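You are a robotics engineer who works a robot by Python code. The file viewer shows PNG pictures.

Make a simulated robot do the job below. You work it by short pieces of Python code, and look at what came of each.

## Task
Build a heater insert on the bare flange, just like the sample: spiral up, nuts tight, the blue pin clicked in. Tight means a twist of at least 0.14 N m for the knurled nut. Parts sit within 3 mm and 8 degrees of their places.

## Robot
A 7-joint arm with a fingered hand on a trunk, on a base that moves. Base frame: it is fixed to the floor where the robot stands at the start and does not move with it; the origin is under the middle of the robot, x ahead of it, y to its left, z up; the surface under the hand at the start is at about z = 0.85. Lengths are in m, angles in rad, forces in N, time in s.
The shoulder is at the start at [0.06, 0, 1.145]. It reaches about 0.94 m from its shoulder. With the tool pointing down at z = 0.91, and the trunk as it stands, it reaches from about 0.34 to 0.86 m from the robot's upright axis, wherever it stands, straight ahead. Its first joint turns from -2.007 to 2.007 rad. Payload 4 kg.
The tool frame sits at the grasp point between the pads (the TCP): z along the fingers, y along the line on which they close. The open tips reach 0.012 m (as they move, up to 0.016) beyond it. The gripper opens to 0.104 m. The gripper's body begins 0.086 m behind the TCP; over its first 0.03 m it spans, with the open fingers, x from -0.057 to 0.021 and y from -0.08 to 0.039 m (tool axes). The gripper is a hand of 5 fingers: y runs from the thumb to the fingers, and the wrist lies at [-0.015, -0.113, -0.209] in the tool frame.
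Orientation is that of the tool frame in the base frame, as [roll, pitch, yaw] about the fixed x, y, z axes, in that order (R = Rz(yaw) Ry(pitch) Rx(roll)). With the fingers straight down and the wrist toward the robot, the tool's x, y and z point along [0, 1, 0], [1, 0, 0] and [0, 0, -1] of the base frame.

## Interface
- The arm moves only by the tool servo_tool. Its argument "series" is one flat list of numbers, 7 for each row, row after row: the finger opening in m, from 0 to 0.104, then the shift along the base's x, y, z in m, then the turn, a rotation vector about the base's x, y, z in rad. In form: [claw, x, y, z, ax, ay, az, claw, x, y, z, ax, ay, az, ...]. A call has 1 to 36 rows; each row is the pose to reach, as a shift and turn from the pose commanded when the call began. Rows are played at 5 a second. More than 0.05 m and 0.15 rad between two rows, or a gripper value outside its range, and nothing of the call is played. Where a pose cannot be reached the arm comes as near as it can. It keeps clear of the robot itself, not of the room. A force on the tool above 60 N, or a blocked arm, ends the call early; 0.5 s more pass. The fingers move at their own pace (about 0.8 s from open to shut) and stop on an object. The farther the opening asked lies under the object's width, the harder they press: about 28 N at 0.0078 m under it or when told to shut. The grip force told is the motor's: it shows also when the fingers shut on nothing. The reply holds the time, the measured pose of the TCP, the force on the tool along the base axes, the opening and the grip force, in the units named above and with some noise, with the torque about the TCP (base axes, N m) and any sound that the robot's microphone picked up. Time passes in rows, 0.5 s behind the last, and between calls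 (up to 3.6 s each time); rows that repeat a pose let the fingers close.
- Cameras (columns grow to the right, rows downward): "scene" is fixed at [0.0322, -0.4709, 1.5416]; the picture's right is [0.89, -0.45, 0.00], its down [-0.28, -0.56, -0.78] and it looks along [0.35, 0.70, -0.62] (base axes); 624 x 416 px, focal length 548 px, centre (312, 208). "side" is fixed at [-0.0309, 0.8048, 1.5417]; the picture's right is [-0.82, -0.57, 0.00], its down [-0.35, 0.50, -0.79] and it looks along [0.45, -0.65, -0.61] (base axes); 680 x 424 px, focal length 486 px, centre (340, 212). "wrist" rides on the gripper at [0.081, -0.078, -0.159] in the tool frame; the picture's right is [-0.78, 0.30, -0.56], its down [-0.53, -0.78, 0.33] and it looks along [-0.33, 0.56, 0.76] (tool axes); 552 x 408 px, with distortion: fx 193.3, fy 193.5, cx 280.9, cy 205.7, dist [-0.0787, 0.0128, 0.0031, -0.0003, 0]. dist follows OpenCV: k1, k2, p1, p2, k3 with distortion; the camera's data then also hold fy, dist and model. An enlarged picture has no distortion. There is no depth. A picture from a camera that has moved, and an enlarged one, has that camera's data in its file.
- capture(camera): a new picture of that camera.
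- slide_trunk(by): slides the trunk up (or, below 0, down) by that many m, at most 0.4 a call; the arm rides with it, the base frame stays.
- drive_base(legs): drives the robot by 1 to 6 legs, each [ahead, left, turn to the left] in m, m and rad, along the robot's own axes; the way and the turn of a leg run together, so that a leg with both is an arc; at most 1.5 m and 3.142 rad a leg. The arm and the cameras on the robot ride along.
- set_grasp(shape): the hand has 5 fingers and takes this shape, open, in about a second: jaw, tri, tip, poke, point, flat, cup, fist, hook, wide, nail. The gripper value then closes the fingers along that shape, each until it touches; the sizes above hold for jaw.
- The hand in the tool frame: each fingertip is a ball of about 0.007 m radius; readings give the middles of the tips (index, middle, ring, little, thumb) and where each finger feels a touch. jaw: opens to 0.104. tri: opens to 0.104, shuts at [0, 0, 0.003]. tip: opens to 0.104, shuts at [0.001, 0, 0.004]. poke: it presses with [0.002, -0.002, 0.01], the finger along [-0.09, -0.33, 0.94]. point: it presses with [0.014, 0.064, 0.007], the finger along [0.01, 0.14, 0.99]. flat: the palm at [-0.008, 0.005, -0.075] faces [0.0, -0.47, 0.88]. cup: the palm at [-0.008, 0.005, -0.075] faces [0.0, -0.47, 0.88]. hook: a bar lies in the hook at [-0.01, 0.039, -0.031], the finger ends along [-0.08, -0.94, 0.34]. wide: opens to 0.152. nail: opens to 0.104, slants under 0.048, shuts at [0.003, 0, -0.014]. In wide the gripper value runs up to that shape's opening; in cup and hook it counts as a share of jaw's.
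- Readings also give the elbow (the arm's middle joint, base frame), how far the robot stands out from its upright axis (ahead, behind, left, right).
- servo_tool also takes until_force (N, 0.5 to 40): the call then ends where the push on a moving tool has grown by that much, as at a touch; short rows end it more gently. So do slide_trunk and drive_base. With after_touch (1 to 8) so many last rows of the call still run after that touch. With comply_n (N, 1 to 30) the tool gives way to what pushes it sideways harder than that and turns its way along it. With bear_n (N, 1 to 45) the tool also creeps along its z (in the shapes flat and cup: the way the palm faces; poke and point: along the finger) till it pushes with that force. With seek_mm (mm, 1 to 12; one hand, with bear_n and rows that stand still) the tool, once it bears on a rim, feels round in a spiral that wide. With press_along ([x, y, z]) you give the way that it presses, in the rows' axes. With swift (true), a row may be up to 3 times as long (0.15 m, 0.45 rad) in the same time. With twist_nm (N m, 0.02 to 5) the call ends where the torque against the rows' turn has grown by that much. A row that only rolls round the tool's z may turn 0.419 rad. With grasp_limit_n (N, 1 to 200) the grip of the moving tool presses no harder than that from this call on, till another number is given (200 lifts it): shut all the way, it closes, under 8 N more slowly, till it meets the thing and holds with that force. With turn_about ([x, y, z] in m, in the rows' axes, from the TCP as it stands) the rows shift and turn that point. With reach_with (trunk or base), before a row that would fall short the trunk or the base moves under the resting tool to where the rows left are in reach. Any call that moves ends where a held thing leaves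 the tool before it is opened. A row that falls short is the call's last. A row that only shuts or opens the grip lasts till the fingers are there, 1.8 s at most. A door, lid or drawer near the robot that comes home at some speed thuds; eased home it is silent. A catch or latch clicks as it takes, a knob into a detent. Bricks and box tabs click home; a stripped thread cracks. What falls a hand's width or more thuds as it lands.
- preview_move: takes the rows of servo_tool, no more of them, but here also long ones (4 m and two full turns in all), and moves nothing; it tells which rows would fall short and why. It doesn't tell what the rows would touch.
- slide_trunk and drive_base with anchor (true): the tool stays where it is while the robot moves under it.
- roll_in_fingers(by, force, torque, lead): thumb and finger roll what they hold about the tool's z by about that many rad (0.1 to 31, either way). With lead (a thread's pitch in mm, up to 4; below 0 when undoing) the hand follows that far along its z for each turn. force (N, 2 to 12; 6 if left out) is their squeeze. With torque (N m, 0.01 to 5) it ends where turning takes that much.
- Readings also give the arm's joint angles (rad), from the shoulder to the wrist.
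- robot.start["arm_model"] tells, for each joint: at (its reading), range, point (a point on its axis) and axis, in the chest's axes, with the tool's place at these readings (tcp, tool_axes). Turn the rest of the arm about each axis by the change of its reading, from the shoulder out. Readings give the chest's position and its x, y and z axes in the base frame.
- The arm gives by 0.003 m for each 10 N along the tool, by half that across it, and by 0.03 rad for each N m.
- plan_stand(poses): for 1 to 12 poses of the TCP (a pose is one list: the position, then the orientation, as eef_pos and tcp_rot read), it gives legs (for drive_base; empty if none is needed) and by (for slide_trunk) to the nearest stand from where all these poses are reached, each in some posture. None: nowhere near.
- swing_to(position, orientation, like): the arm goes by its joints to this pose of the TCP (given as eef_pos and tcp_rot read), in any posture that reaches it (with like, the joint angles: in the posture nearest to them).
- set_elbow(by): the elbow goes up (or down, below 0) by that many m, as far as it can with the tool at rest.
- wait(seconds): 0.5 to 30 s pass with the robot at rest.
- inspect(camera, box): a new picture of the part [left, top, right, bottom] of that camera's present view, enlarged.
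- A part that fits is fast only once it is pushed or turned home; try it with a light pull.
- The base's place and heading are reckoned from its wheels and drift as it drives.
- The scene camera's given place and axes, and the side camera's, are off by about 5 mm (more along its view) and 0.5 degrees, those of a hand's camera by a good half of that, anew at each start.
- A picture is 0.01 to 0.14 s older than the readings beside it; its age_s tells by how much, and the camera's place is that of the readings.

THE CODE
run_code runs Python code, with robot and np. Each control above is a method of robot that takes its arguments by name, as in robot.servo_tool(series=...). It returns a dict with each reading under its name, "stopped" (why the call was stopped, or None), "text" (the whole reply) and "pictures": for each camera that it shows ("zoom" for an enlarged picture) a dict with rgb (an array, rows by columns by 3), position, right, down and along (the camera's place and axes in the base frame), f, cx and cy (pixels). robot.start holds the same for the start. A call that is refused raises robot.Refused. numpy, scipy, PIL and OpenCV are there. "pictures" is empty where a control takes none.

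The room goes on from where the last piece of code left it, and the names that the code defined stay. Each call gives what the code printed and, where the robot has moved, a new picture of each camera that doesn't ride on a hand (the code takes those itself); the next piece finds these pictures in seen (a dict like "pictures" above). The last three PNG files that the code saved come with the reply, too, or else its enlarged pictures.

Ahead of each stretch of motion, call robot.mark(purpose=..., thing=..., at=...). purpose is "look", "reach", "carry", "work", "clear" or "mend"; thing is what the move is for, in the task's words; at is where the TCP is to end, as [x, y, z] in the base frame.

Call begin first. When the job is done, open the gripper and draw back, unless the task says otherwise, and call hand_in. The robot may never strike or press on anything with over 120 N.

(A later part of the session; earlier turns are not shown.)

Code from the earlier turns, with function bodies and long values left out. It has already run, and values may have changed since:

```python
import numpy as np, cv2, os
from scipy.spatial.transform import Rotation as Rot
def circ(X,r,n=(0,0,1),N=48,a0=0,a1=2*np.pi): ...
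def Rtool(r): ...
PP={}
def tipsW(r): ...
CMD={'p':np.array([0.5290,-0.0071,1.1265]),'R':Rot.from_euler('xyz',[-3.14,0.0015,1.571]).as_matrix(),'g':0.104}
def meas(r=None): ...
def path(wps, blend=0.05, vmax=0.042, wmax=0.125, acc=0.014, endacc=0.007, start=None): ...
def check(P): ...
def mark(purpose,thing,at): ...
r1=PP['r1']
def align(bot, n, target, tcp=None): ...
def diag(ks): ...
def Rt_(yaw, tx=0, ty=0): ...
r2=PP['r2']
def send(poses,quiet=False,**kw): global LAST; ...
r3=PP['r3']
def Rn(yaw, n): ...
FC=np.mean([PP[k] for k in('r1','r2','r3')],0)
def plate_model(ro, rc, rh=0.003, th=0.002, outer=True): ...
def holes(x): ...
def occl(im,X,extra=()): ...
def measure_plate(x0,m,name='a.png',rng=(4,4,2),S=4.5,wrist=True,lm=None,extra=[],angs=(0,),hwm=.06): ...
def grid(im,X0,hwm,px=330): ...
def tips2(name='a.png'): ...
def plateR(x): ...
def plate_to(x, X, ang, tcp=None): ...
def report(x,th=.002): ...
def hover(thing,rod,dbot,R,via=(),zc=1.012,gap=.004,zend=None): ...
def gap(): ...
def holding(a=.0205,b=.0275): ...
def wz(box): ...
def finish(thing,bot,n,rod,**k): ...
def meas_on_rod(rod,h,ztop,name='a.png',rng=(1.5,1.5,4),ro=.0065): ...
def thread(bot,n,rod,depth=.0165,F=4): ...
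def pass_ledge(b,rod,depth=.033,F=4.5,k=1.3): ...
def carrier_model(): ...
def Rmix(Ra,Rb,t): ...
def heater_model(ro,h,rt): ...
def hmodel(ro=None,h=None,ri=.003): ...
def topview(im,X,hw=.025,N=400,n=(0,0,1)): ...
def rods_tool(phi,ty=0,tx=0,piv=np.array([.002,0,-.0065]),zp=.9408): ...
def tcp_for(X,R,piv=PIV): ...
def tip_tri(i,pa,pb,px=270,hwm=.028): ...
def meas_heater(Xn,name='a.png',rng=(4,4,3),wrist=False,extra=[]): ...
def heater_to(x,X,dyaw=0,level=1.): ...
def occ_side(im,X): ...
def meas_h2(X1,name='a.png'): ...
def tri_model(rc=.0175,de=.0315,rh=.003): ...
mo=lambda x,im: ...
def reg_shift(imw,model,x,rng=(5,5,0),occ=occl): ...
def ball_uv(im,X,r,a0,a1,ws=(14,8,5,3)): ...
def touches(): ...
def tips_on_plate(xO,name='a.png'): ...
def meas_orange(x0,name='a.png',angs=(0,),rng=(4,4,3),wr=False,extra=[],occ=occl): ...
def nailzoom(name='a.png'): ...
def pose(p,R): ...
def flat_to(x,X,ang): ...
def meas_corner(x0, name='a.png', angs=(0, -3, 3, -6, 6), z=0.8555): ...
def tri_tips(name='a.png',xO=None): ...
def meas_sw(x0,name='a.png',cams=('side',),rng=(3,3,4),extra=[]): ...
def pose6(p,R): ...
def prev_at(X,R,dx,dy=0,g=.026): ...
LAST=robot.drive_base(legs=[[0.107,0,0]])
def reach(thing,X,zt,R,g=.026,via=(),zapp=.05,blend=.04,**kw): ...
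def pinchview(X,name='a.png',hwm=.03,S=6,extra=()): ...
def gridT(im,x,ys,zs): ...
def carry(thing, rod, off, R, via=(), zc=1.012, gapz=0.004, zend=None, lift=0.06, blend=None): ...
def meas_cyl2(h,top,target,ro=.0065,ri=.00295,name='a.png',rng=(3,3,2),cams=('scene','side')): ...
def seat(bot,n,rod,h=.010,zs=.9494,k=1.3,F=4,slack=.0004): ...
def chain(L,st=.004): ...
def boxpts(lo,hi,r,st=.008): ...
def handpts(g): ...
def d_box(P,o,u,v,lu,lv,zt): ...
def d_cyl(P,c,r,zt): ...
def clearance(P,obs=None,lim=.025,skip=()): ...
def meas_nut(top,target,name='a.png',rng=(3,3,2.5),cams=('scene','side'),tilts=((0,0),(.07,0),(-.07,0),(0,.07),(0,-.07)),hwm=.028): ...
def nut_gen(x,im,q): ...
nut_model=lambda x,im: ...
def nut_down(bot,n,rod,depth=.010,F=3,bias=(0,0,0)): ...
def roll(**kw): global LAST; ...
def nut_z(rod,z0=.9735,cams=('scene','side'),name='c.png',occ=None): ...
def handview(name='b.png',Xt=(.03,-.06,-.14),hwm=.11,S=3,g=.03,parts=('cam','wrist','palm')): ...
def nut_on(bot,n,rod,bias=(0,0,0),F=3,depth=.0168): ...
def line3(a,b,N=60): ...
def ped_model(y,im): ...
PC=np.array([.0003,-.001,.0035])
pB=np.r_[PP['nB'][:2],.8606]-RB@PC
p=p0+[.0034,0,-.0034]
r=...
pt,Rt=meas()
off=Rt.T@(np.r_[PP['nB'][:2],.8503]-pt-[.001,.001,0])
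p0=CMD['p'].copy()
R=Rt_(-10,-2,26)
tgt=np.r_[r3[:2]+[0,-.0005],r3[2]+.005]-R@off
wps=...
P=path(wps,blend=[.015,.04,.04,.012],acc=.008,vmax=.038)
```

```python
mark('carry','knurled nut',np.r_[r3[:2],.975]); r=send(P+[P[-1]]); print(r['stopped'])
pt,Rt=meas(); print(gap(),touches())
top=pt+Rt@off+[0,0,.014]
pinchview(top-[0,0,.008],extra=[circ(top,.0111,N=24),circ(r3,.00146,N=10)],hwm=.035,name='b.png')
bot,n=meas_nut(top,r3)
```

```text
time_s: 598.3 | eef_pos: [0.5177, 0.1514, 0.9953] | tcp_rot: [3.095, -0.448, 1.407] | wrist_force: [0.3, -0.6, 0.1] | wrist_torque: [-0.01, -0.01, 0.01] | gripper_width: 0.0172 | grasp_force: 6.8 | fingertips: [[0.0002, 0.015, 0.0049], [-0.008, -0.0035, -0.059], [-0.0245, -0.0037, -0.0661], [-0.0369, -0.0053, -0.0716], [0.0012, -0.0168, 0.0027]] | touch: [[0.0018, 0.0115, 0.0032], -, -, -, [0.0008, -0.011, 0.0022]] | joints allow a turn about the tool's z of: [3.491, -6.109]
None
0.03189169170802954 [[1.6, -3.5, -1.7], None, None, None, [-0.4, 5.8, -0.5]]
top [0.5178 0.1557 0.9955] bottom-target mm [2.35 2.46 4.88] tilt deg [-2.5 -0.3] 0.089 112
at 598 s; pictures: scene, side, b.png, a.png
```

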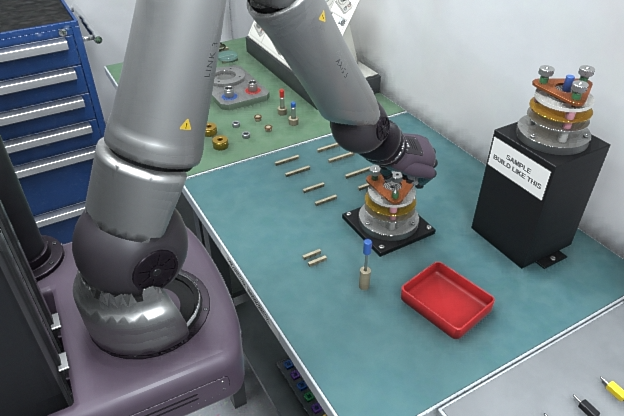

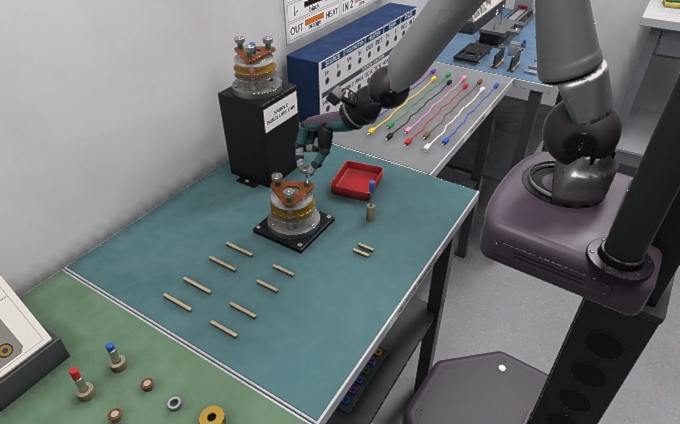

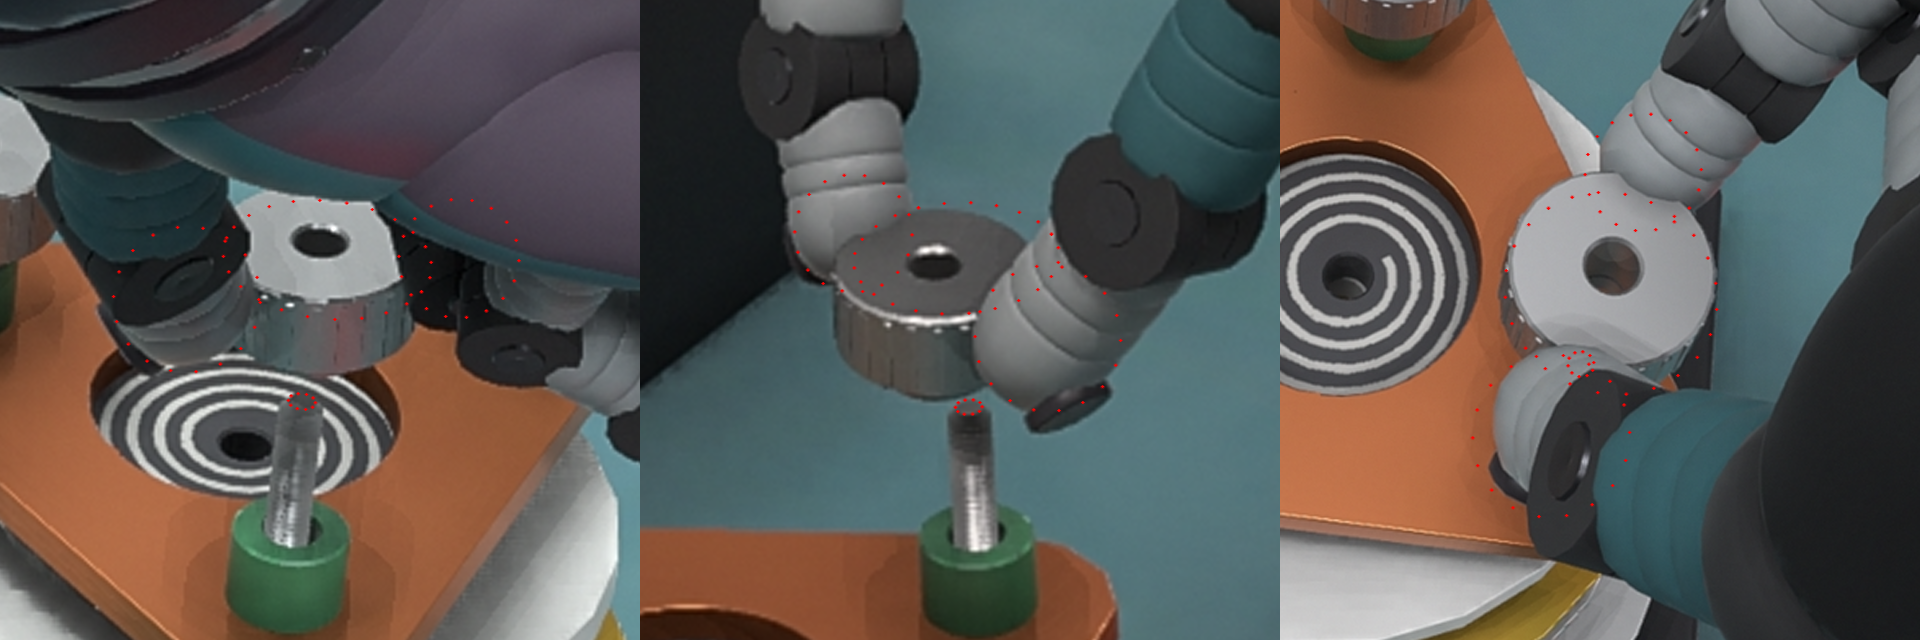

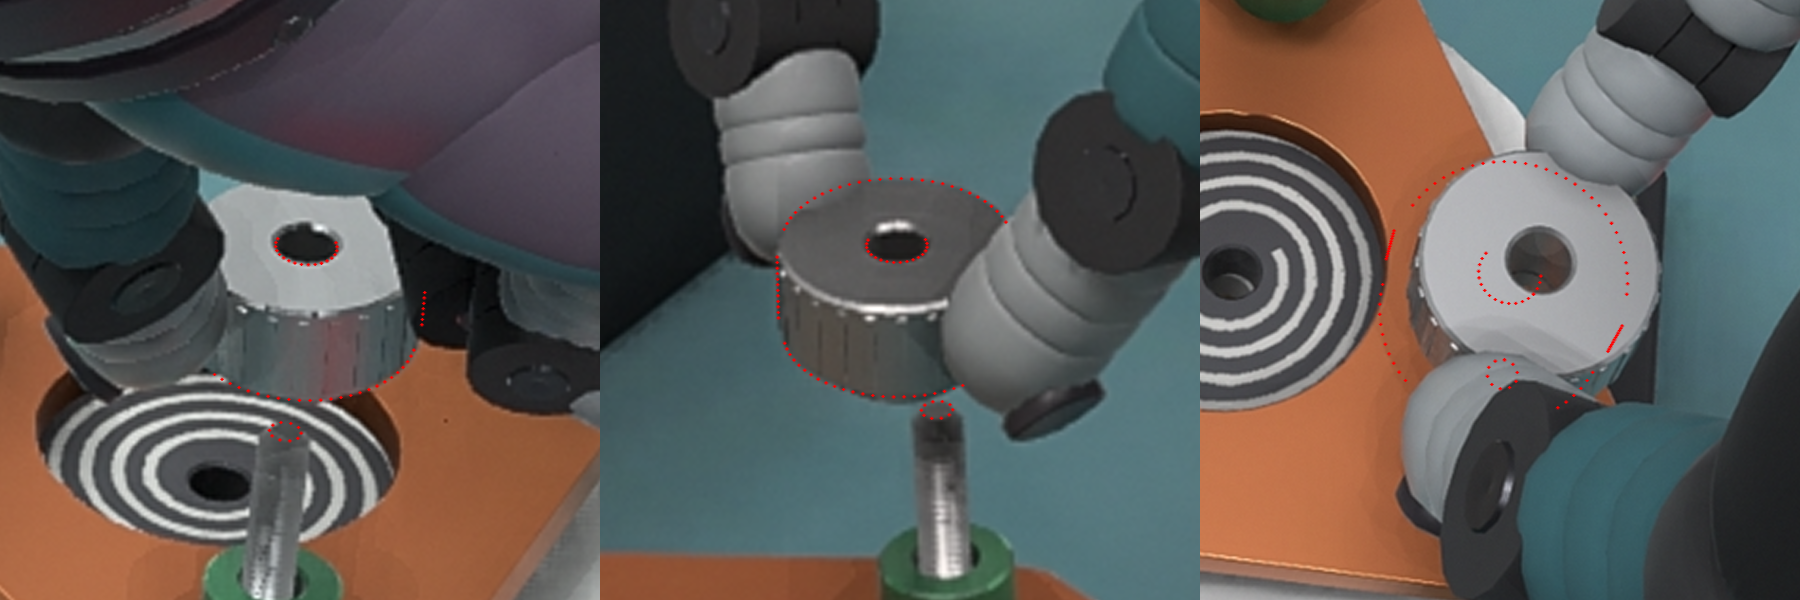

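```python
pa,Ra=align(bot,n,np.r_[r3[:2],r3[2]+.002]); p0=CMD['p'].copy()
r=send([((p0+pa)/2,Rmix(CMD['R'],Ra,.5),0),(pa,Ra,0)],until_force=4)
bot,n=meas_nut(np.r_[r3[:2],r3[2]+.016],r3)
```

```text
time_s: 599.3 | eef_pos: [0.517, 0.1486, 0.9918] | tcp_rot: [-3.14, -0.44, 1.388] | wrist_force: [1.1, 0.2, -0.9] | wrist_torque: [-0.03, -0.01, 0.01] | gripper_width: 0.0172 | grasp_force: 7.2 | fingertips: [[0.0002, 0.015, 0.0049], [-0.008, -0.0035, -0.059], [-0.0245, -0.0037, -0.0661], [-0.0369, -0.0053, -0.0716], [0.0012, -0.0168, 0.0027]] | touch: [[0.0013, 0.0114, 0.0038], -, -, -, [0.0013, -0.0114, 0.0029]] | joints allow a turn about the tool's z of: [3.316, -6.109]
top [0.5162 0.1521 0.9925] bottom-target mm [-0.17 -1.15  1.87] tilt deg [1.2 0. ] 0.071 137
at 599 s; pictures: scene, side, a.png
```

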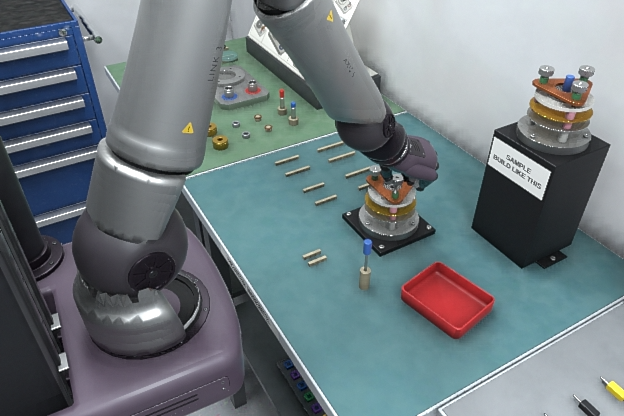

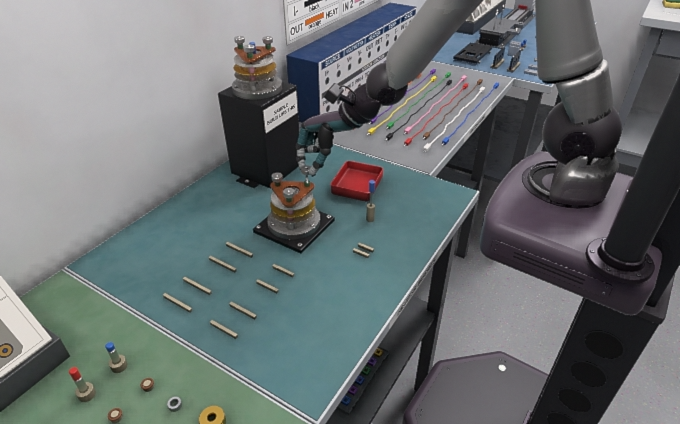

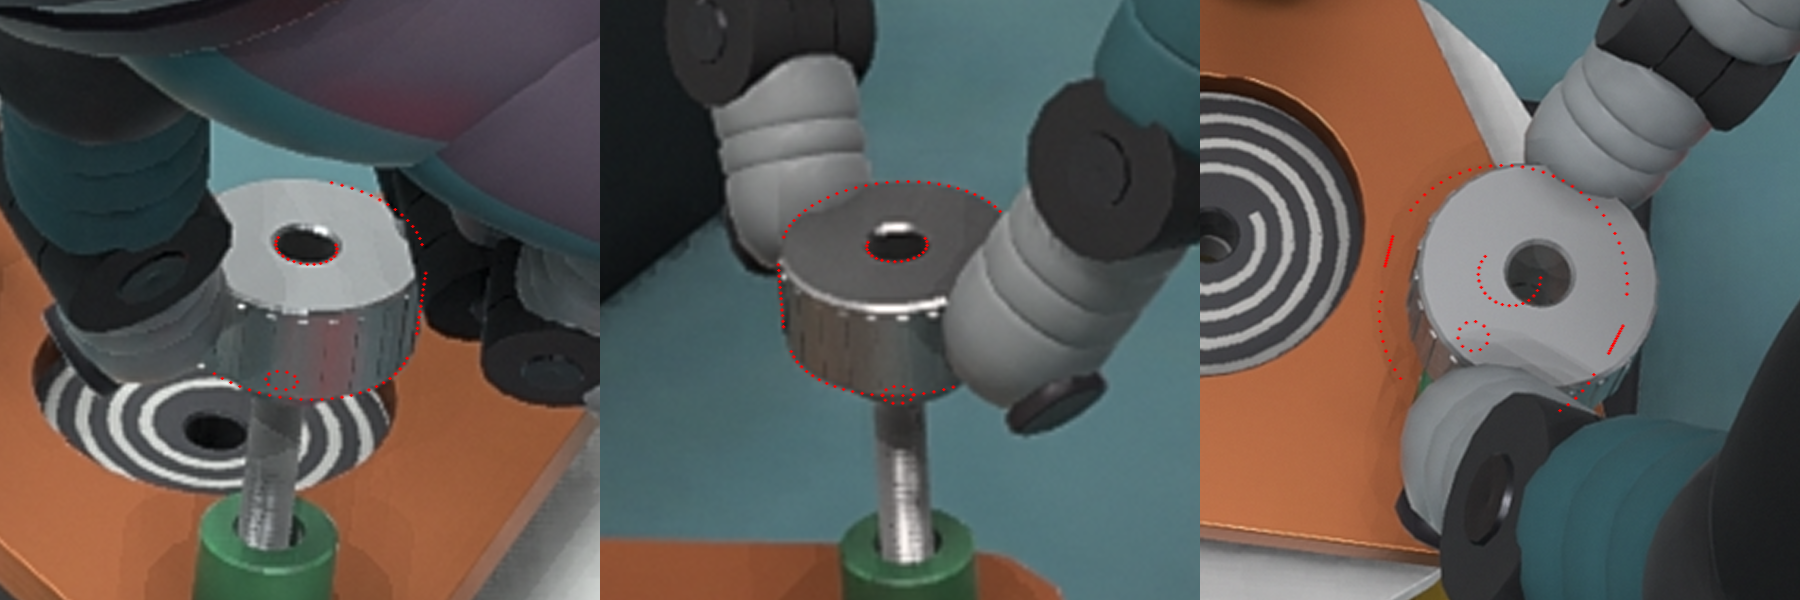

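```python
r=nut_on(bot+[.0001,.0002,0],np.array([0,0,1.]),r3,depth=.0165); print(r['stopped'],touches())
pt,Rt=meas(); bot,n=meas_nut(np.r_[r3[:2],.9765],r3)
```

```text
time_s: 602.7 | eef_pos: [0.515, 0.1491, 0.9755] | tcp_rot: [-3.14, -0.44, 1.388] | wrist_force: [0.5, 1.1, 0.9] | wrist_torque: [-0.04, -0.02, -0.01] | gripper_width: 0.0174 | grasp_force: 7.0 | fingertips: [[0.0002, 0.015, 0.0049], [-0.008, -0.0035, -0.059], [-0.0245, -0.0037, -0.0661], [-0.0369, -0.0053, -0.0716], [0.0006, -0.0151, 0.0026]] | touch: [[0.0022, 0.0107, 0.0041], -, -, -, [0.001, -0.011, 0.003]] | joints allow a turn about the tool's z of: [3.491, -6.109] | stopped in row 14: the force on the tool changed by as much as was asked; the commanded pose now lies on the row's line, as far along as the tool got
stopped in row 14: the force on the tool changed by as much as was asked; the commanded pose now lies on the row's line, as far along as the tool got [[2.0, -4.3, -0.8], None, None, None, [0.4, 4.1, 0.4]]
top [0.5161 0.1533 0.9759] bottom-target mm [ -0.1    0.05 -14.63] tilt deg [0.5 0.1] 0.123 126
at 603 s; pictures: scene, side, a.png
```

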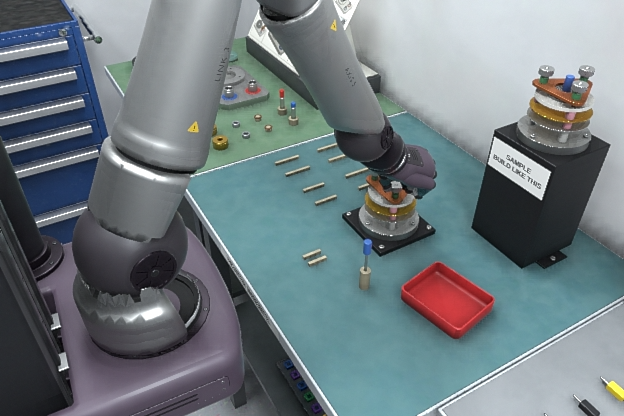

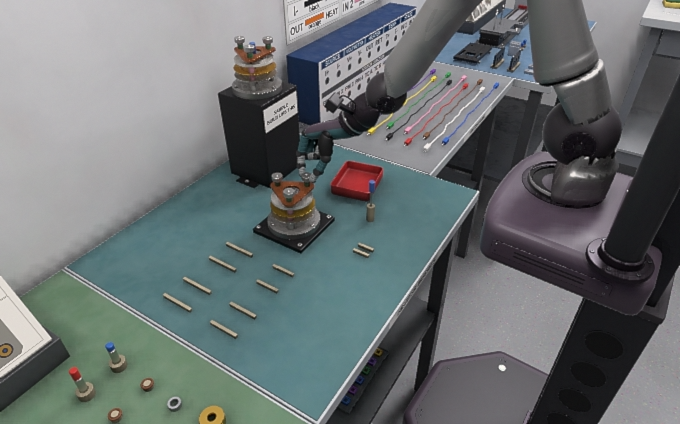

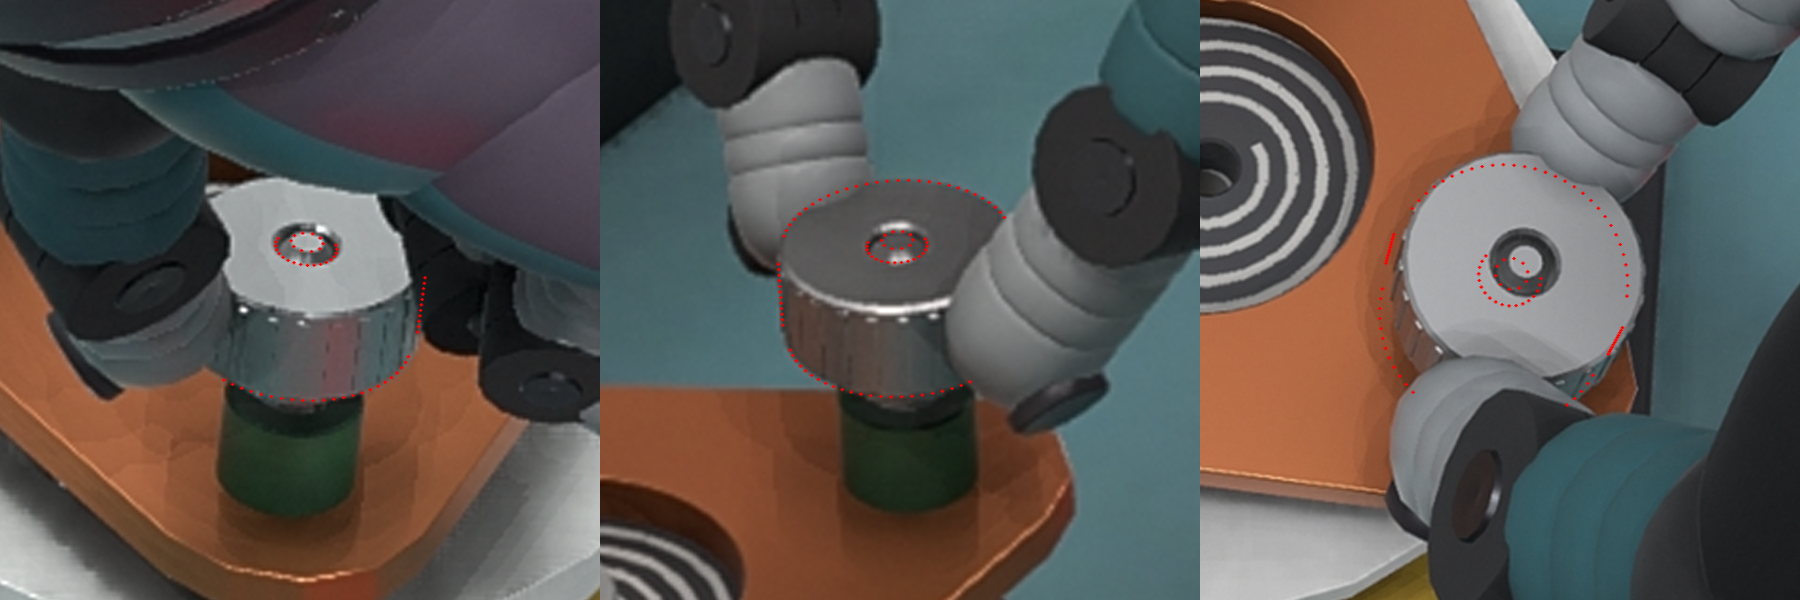

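```python
NUTS=[r1,r2,r3]
p0=CMD['p'].copy(); R0=CMD['R']; piv=p0+R0@PC; print(piv); R=Rt_(-3,0,0)
piv2=piv+[0,.0003,-.0003]
mark('reach','knurled nut',piv2-R@PC)
P=[(p0,R0,.026)]
for t in (.1,.32,.6,.86,1.): Rr=Rmix(R0,R,t); P.append((piv+(piv2-piv)*t-Rr@PC,Rr,.027))
r=send(P); print(tipsW(LAST)[[0,4]],touches())
pinchview(np.r_[r3[:2],.972],extra=[circ(np.r_[r3[:2],.9757],.0111,N=24)],hwm=.035)
```

```text
[0.5146 0.1516 0.9725]
time_s: 605.1 | eef_pos: [0.5176, 0.1524, 0.9758] | tcp_rot: [-3.142, 0.003, 1.516] | wrist_force: [-0.3, 0.1, -0.2] | wrist_torque: [0.0, 0.01, 0.01] | gripper_width: 0.026 | grasp_force: 0.0 | fingertips: [[0.0002, 0.021, 0.0039], [-0.0081, -0.0036, -0.049], [-0.0246, -0.0075, -0.0556], [-0.0372, -0.0078, -0.0622], [0.0002, -0.0217, 0.0025]] | joints allow a turn about the tool's z of: [3.142, -4.014]
[[0.5386 0.1514 0.9719]
 [0.4959 0.1538 0.9733]] None
at 605 s; pictures: scene, side, a.png
```

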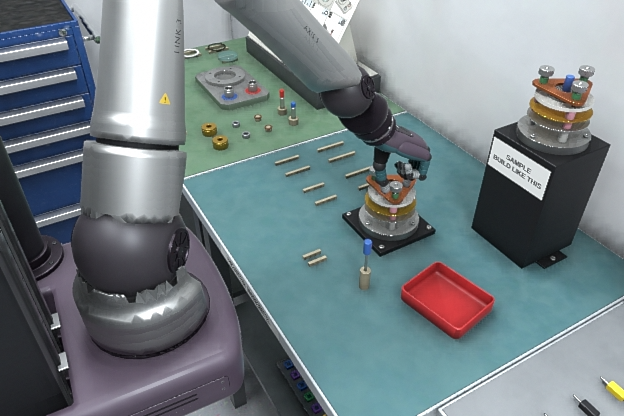

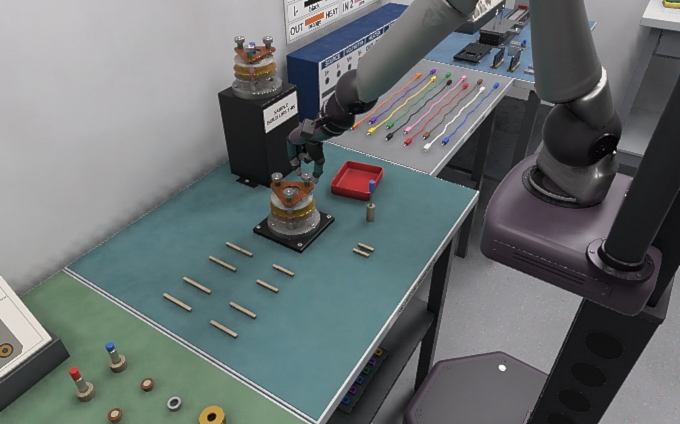

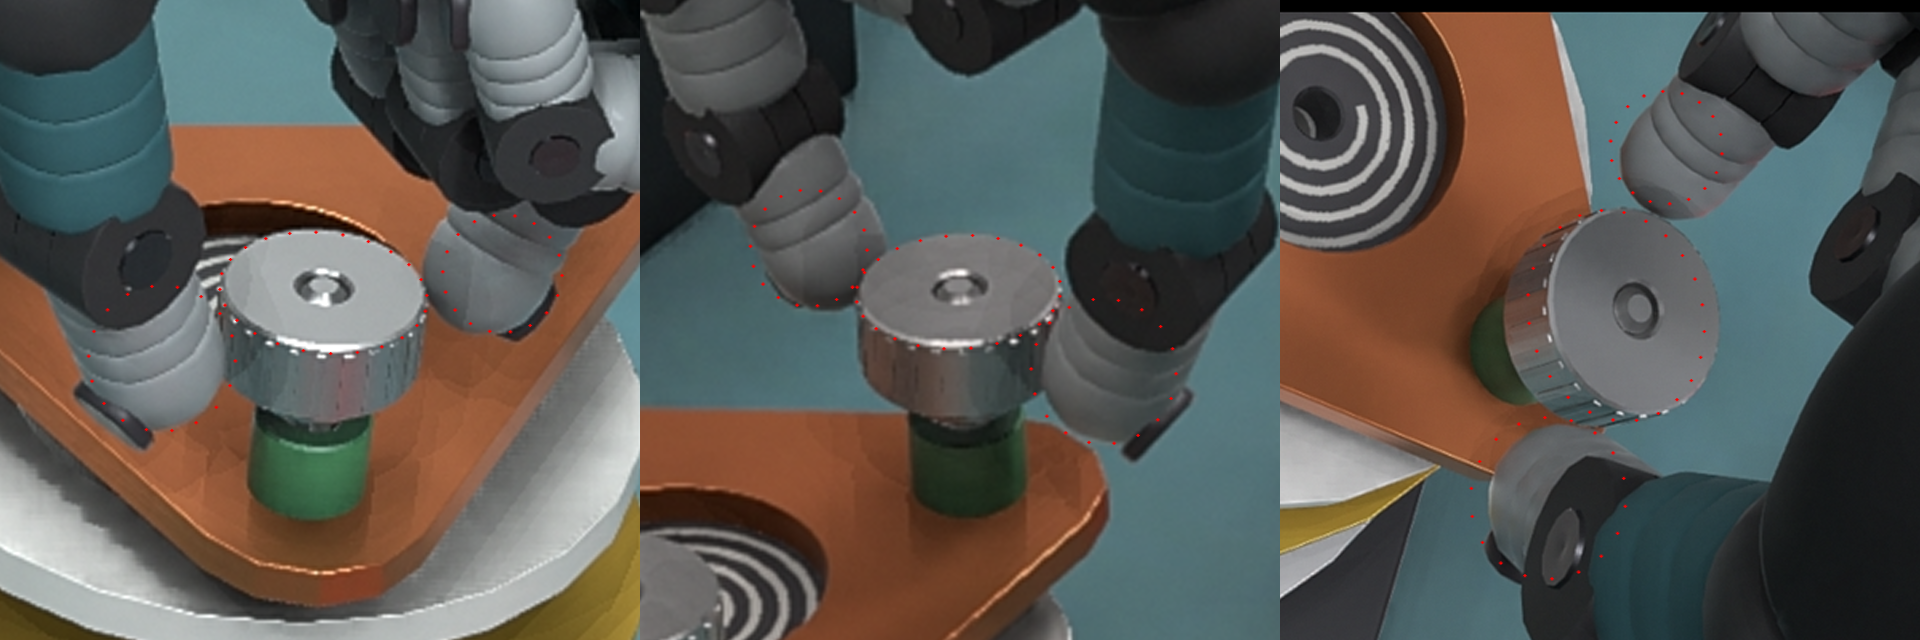

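```python
mark('work','knurled nut',np.r_[r3[:2],.9722])
send([(CMD['p']+[.0003,.0005,-.0014],CMD['R'],.024)],quiet=True)
r=roll(by=17,lead=1.05,torque=0.07,force=6)
for q,nm in((r1,'c.png'),(r2,'c.png'),(r3,'a.png')): nut_z(q,name=nm)
pinchview(np.r_[FC[:2],.96],name='b.png',hwm=.07,S=4)
```

```text
time_s: 653.2
eef_pos: [0.517, 0.1514, 0.9738]
tcp_rot: [-3.142, 0.003, 1.516]
wrist_force: [0.4, 0.1, 0.0]
mean force: [0.55, -0.25, 0.5]
wrist_torque: [-0.04, -0.01, -0.02]
gripper_width: 0.0211
grasp_force: 0.1
shape: tip
fingertips: [[0.008, 0.0174, 0.0046], [-0.0086, -0.0023, -0.0511], [-0.0248, -0.007, -0.0596], [-0.0372, -0.0071, -0.0645], [-0.0073, -0.019, 0.0026]]
joint angles: [-0.871, 0.55, -0.571, 2.014, -0.201, 0.07, 0.705]
elbow: [0.1744, 0.138, 1.4487]
trunk travel left (down, up): [-0.731, 0.259]
robot x, y, heading: [-0.0034, -0.0027, 0.003]
stands out: [0.564, 0.276, 0.276, 0.276]
chest position: [-0.0025, 0.0009, 1.1502]
chest axes: [[1.0, -0.0019, -0.0012], [0.0019, 1.0, -0.0014], [0.0012, 0.0014, 1.0]]
fingers rolled: 17.069
strokes: 23
scene 0.9732 [0.9733] 0.155 40
side 0.973 [0.9731] 0.108 91
scene 0.9717 [0.9719] 0.224 35
side 0.9732 [0.9734] 0.104 90
scene 0.9729 [0.973] 0.11 67
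side 0.9728 [0.973] 0.092 90
at 653 s; pictures: scene, side, c.png, a.png, b.png
```

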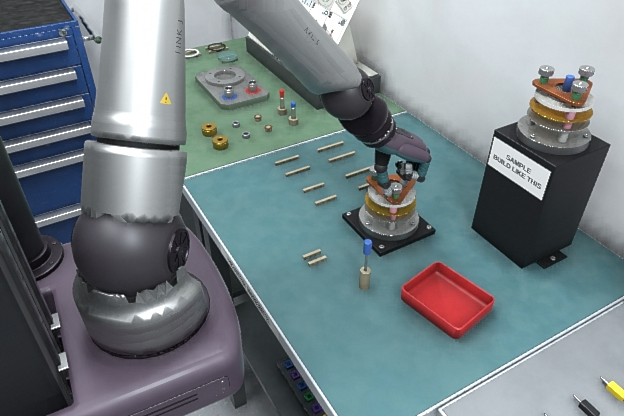

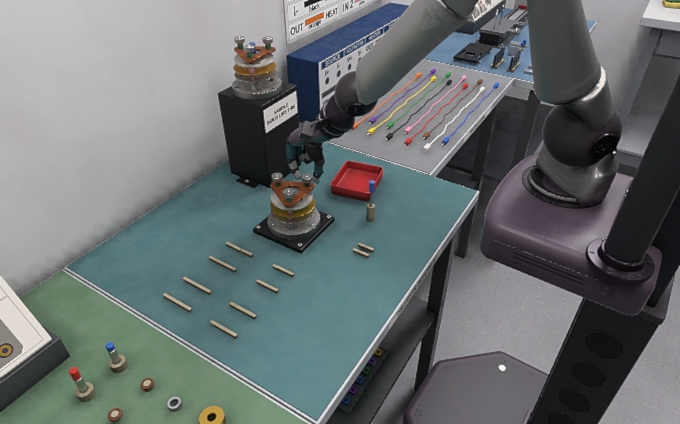

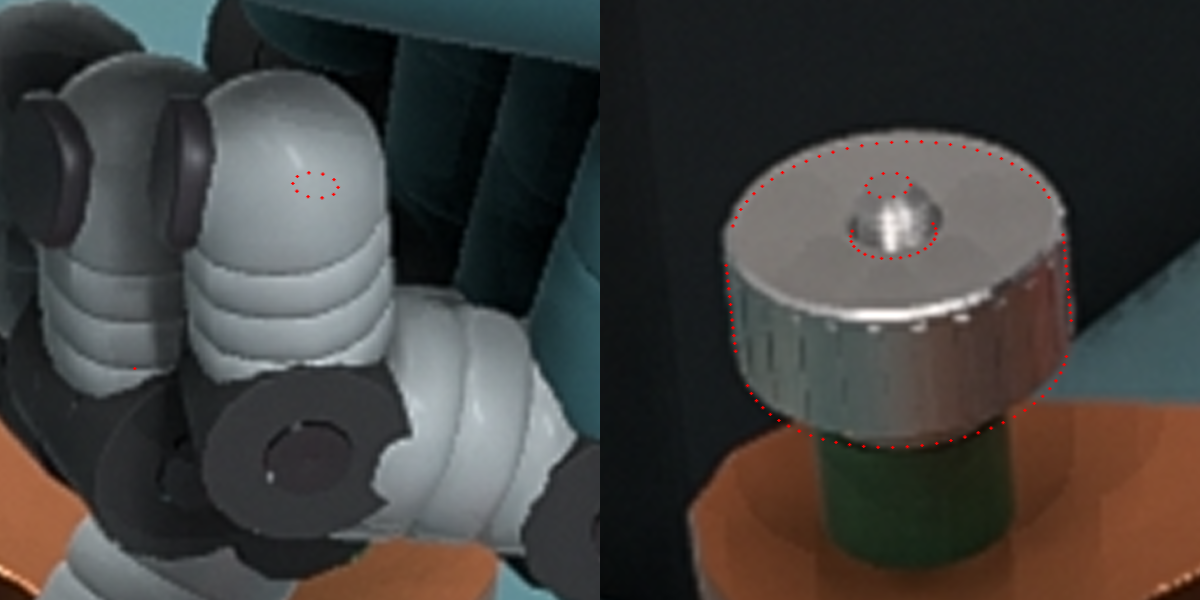

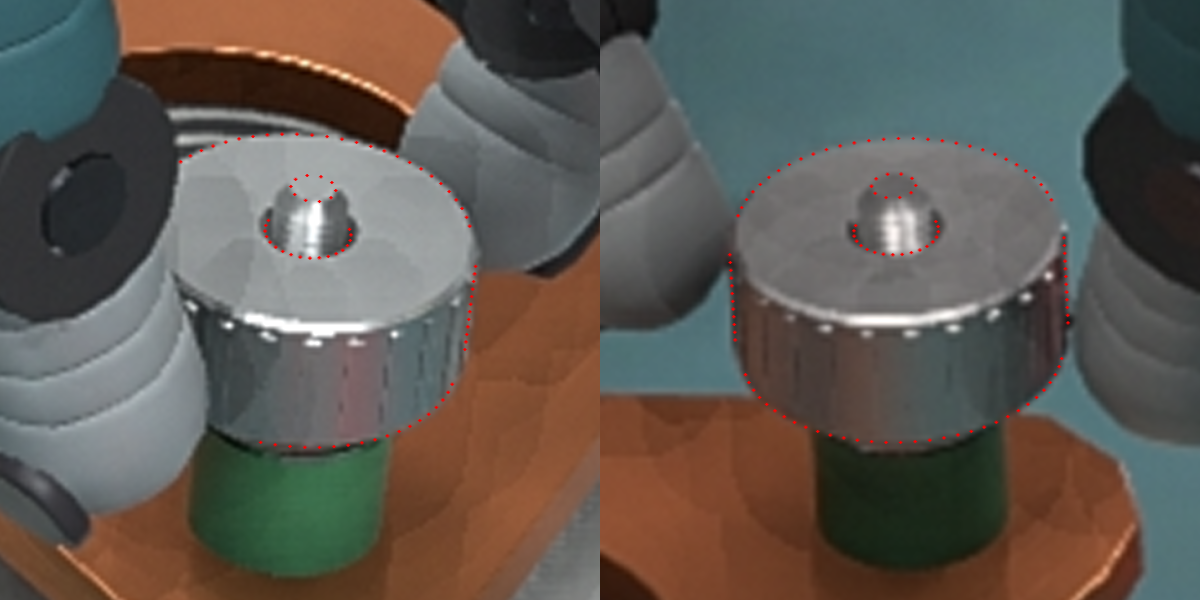

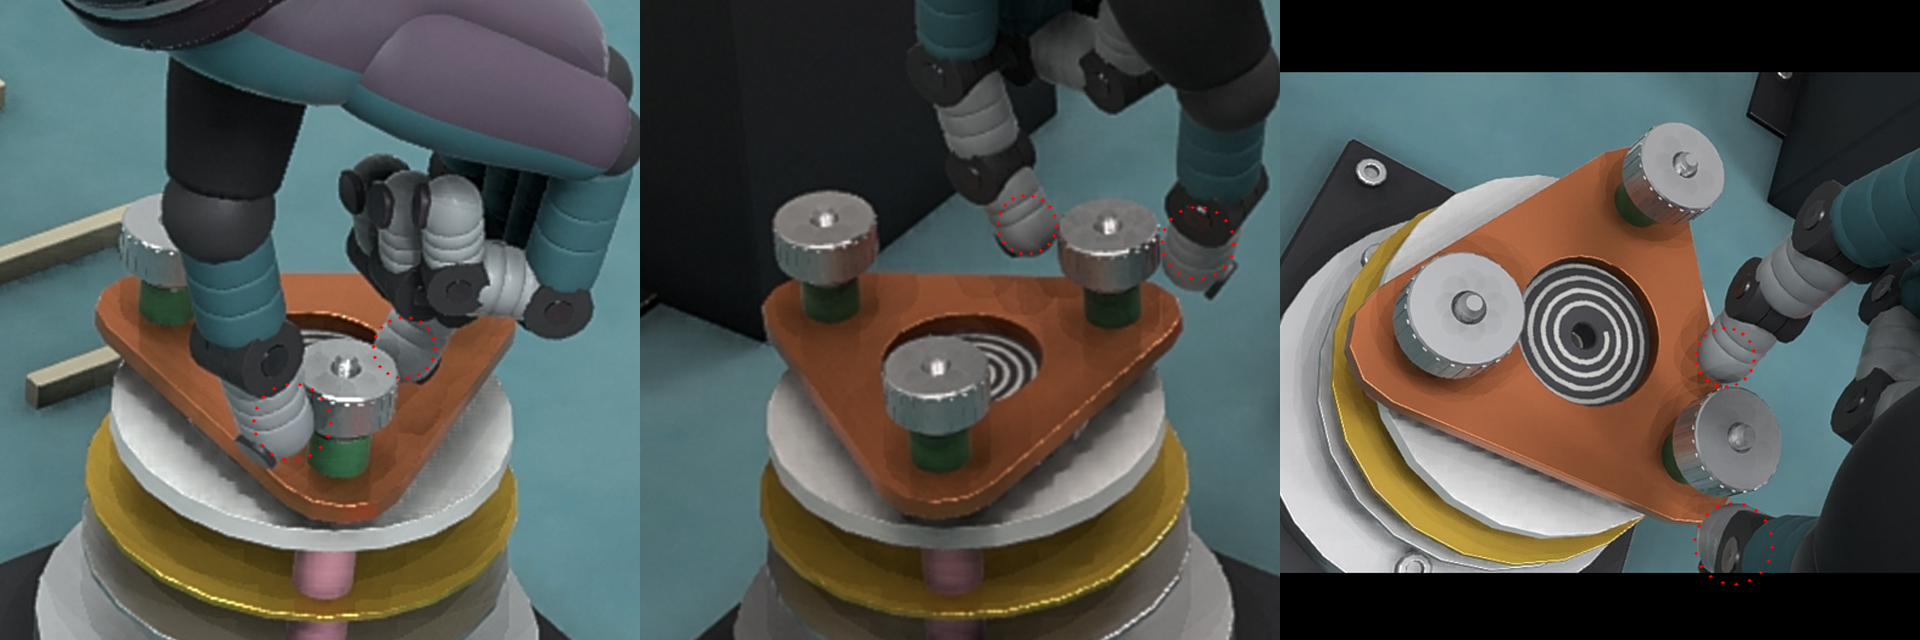

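```python
r=roll(by=4,lead=1.0,torque=0.19,force=9)
for q,nm in((r3,'a.png'),): nut_z(q,z0=.9728,name=nm)
pinchview(np.r_[FC[:2],.96],name='b.png',hwm=.07,S=4)
```

```text
time_s: 669.9
eef_pos: [0.5172, 0.1508, 0.9717]
tcp_rot: [-3.142, 0.003, 1.516]
wrist_force: [-0.1, -1.1, -0.5]
mean force: [-0.12, 0.01, 0.17]
wrist_torque: [0.0, -0.03, -0.01]
gripper_width: 0.0172
grasp_force: 0.0
shape: tip
fingertips: [[0.0061, 0.0172, 0.005], [-0.0094, -0.0031, -0.0502], [-0.0251, -0.0067, -0.058], [-0.0366, -0.0085, -0.0657], [-0.007, -0.0184, 0.004]]
joint angles: [-0.871, 0.55, -0.572, 2.016, -0.201, 0.066, 0.705]
elbow: [0.1724, 0.1385, 1.45]
trunk travel left (down, up): [-0.731, 0.259]
robot x, y, heading: [-0.0034, -0.0027, 0.003]
stands out: [0.563, 0.276, 0.276, 0.276]
chest position: [-0.0025, 0.0009, 1.1502]
chest axes: [[1.0, -0.002, -0.0012], [0.002, 1.0, -0.0014], [0.0012, 0.0014, 1.0]]
fingers rolled: 4.014
strokes: 7
scene 0.9724 [0.9725] 0.127 69
side 0.9723 [0.9724] 0.09 88
at 670 s; pictures: scene, side, a.png, b.png
```

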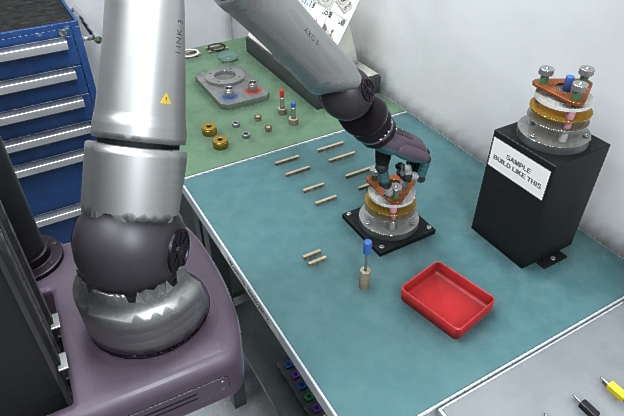

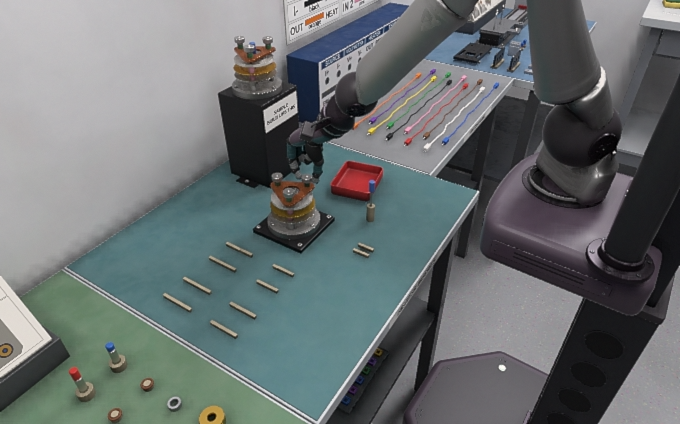

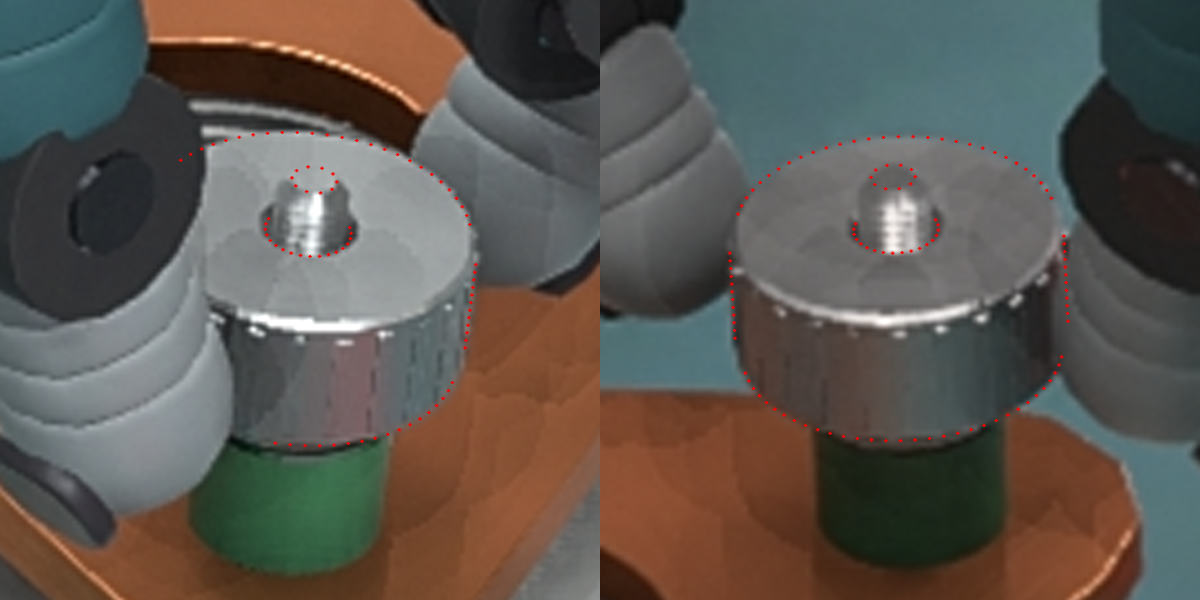

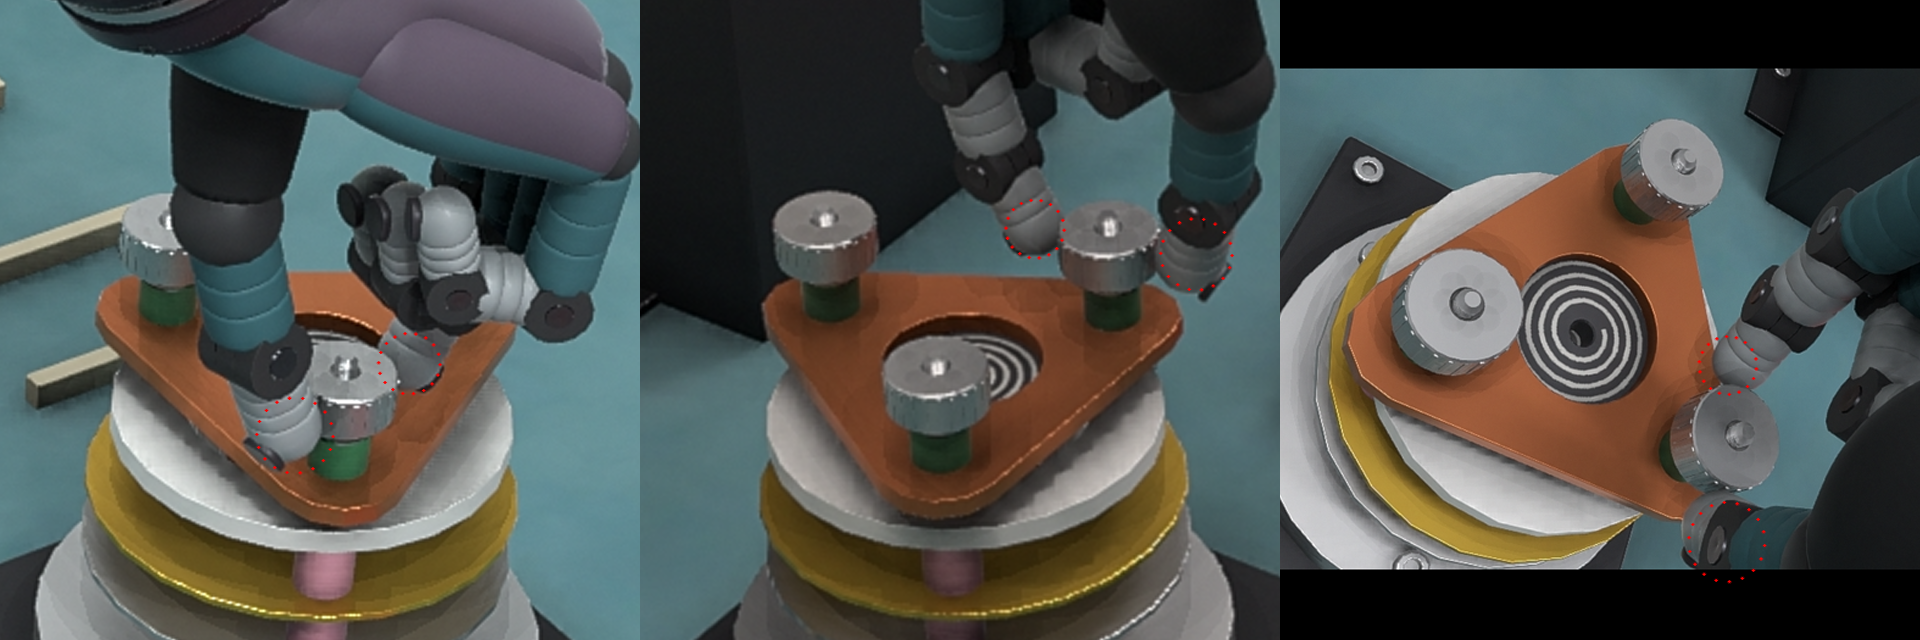

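```python
r=robot.capture(camera='wrist'); print(r['text'][:600]); print(list(r.keys()))
```

```text
taken
['stopped', 'text', 'taken', 'pictures']
at 670 s; pictures: none, as the robot has not moved
```

```python
def twist(rod,ang,F=16,nm=.2,step=.07,dp=(0,0,0),close=True):
    p0=CMD['p']+dp; R0=CMD['R']; piv=p0+R0@PC
    if close:
        r=send([(p0,R0,0),(p0,R0,0)],quiet=True,grasp_limit_n=F); print('grip',r['grasp_force'],r['wrist_torque'],r['wrist_force'],np.round(np.array(r['fingertips'])[[0,4]]*1000,1).tolist())
    P=[]
    for a in np.linspace(0,ang,int(np.ceil(ang/step))+1)[1:]:
        Rr=Rot.from_rotvec([0,0,-a]).as_matrix()@R0; P.append((piv-Rr@PC,Rr,0))
    r=send(P,quiet=True,twist_nm=nm)
    print(r['stopped'],'| turned',round(Rot.from_matrix(Rtool(r)@R0.T).as_rotvec()[2],3),'torque',r['wrist_torque'],'force',r['wrist_force'],'grip',r['grasp_force'],np.round(np.array(r['fingertips'])[[0,4]]*1000,1).tolist(),touches())
    snd=[l for l in r['text'].split('\n') if 'sound' in l or 'hear' in l]; print(snd)
    return r
r=twist(r3,.5,F=16,nm=.19,dp=np.array([0,.0008,0]))
pinchview(np.r_[r3[:2],.969],extra=[circ(np.r_[r3[:2],.9724],.0111,N=24)],hwm=.035)
```

```text
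grip 16.1 [0.0, 0.03, -0.03] [-0.6, -0.9, 0.5] [[1.2, 15.1, 3.7], [-0.4, -15.2, 2.9]]
None | turned -0.491 torque [0.02, -0.02, 0.05] force [1.1, 0.6, -0.4] grip 16.2 [[1.7, 14.0, 3.6], [-1.8, -15.3, 3.2]] [[0.9, -3.5, 0.8], None, None, None, [-0.3, 5.5, -0.1]]
[]
at 674 s; pictures: scene, side, a.png
```

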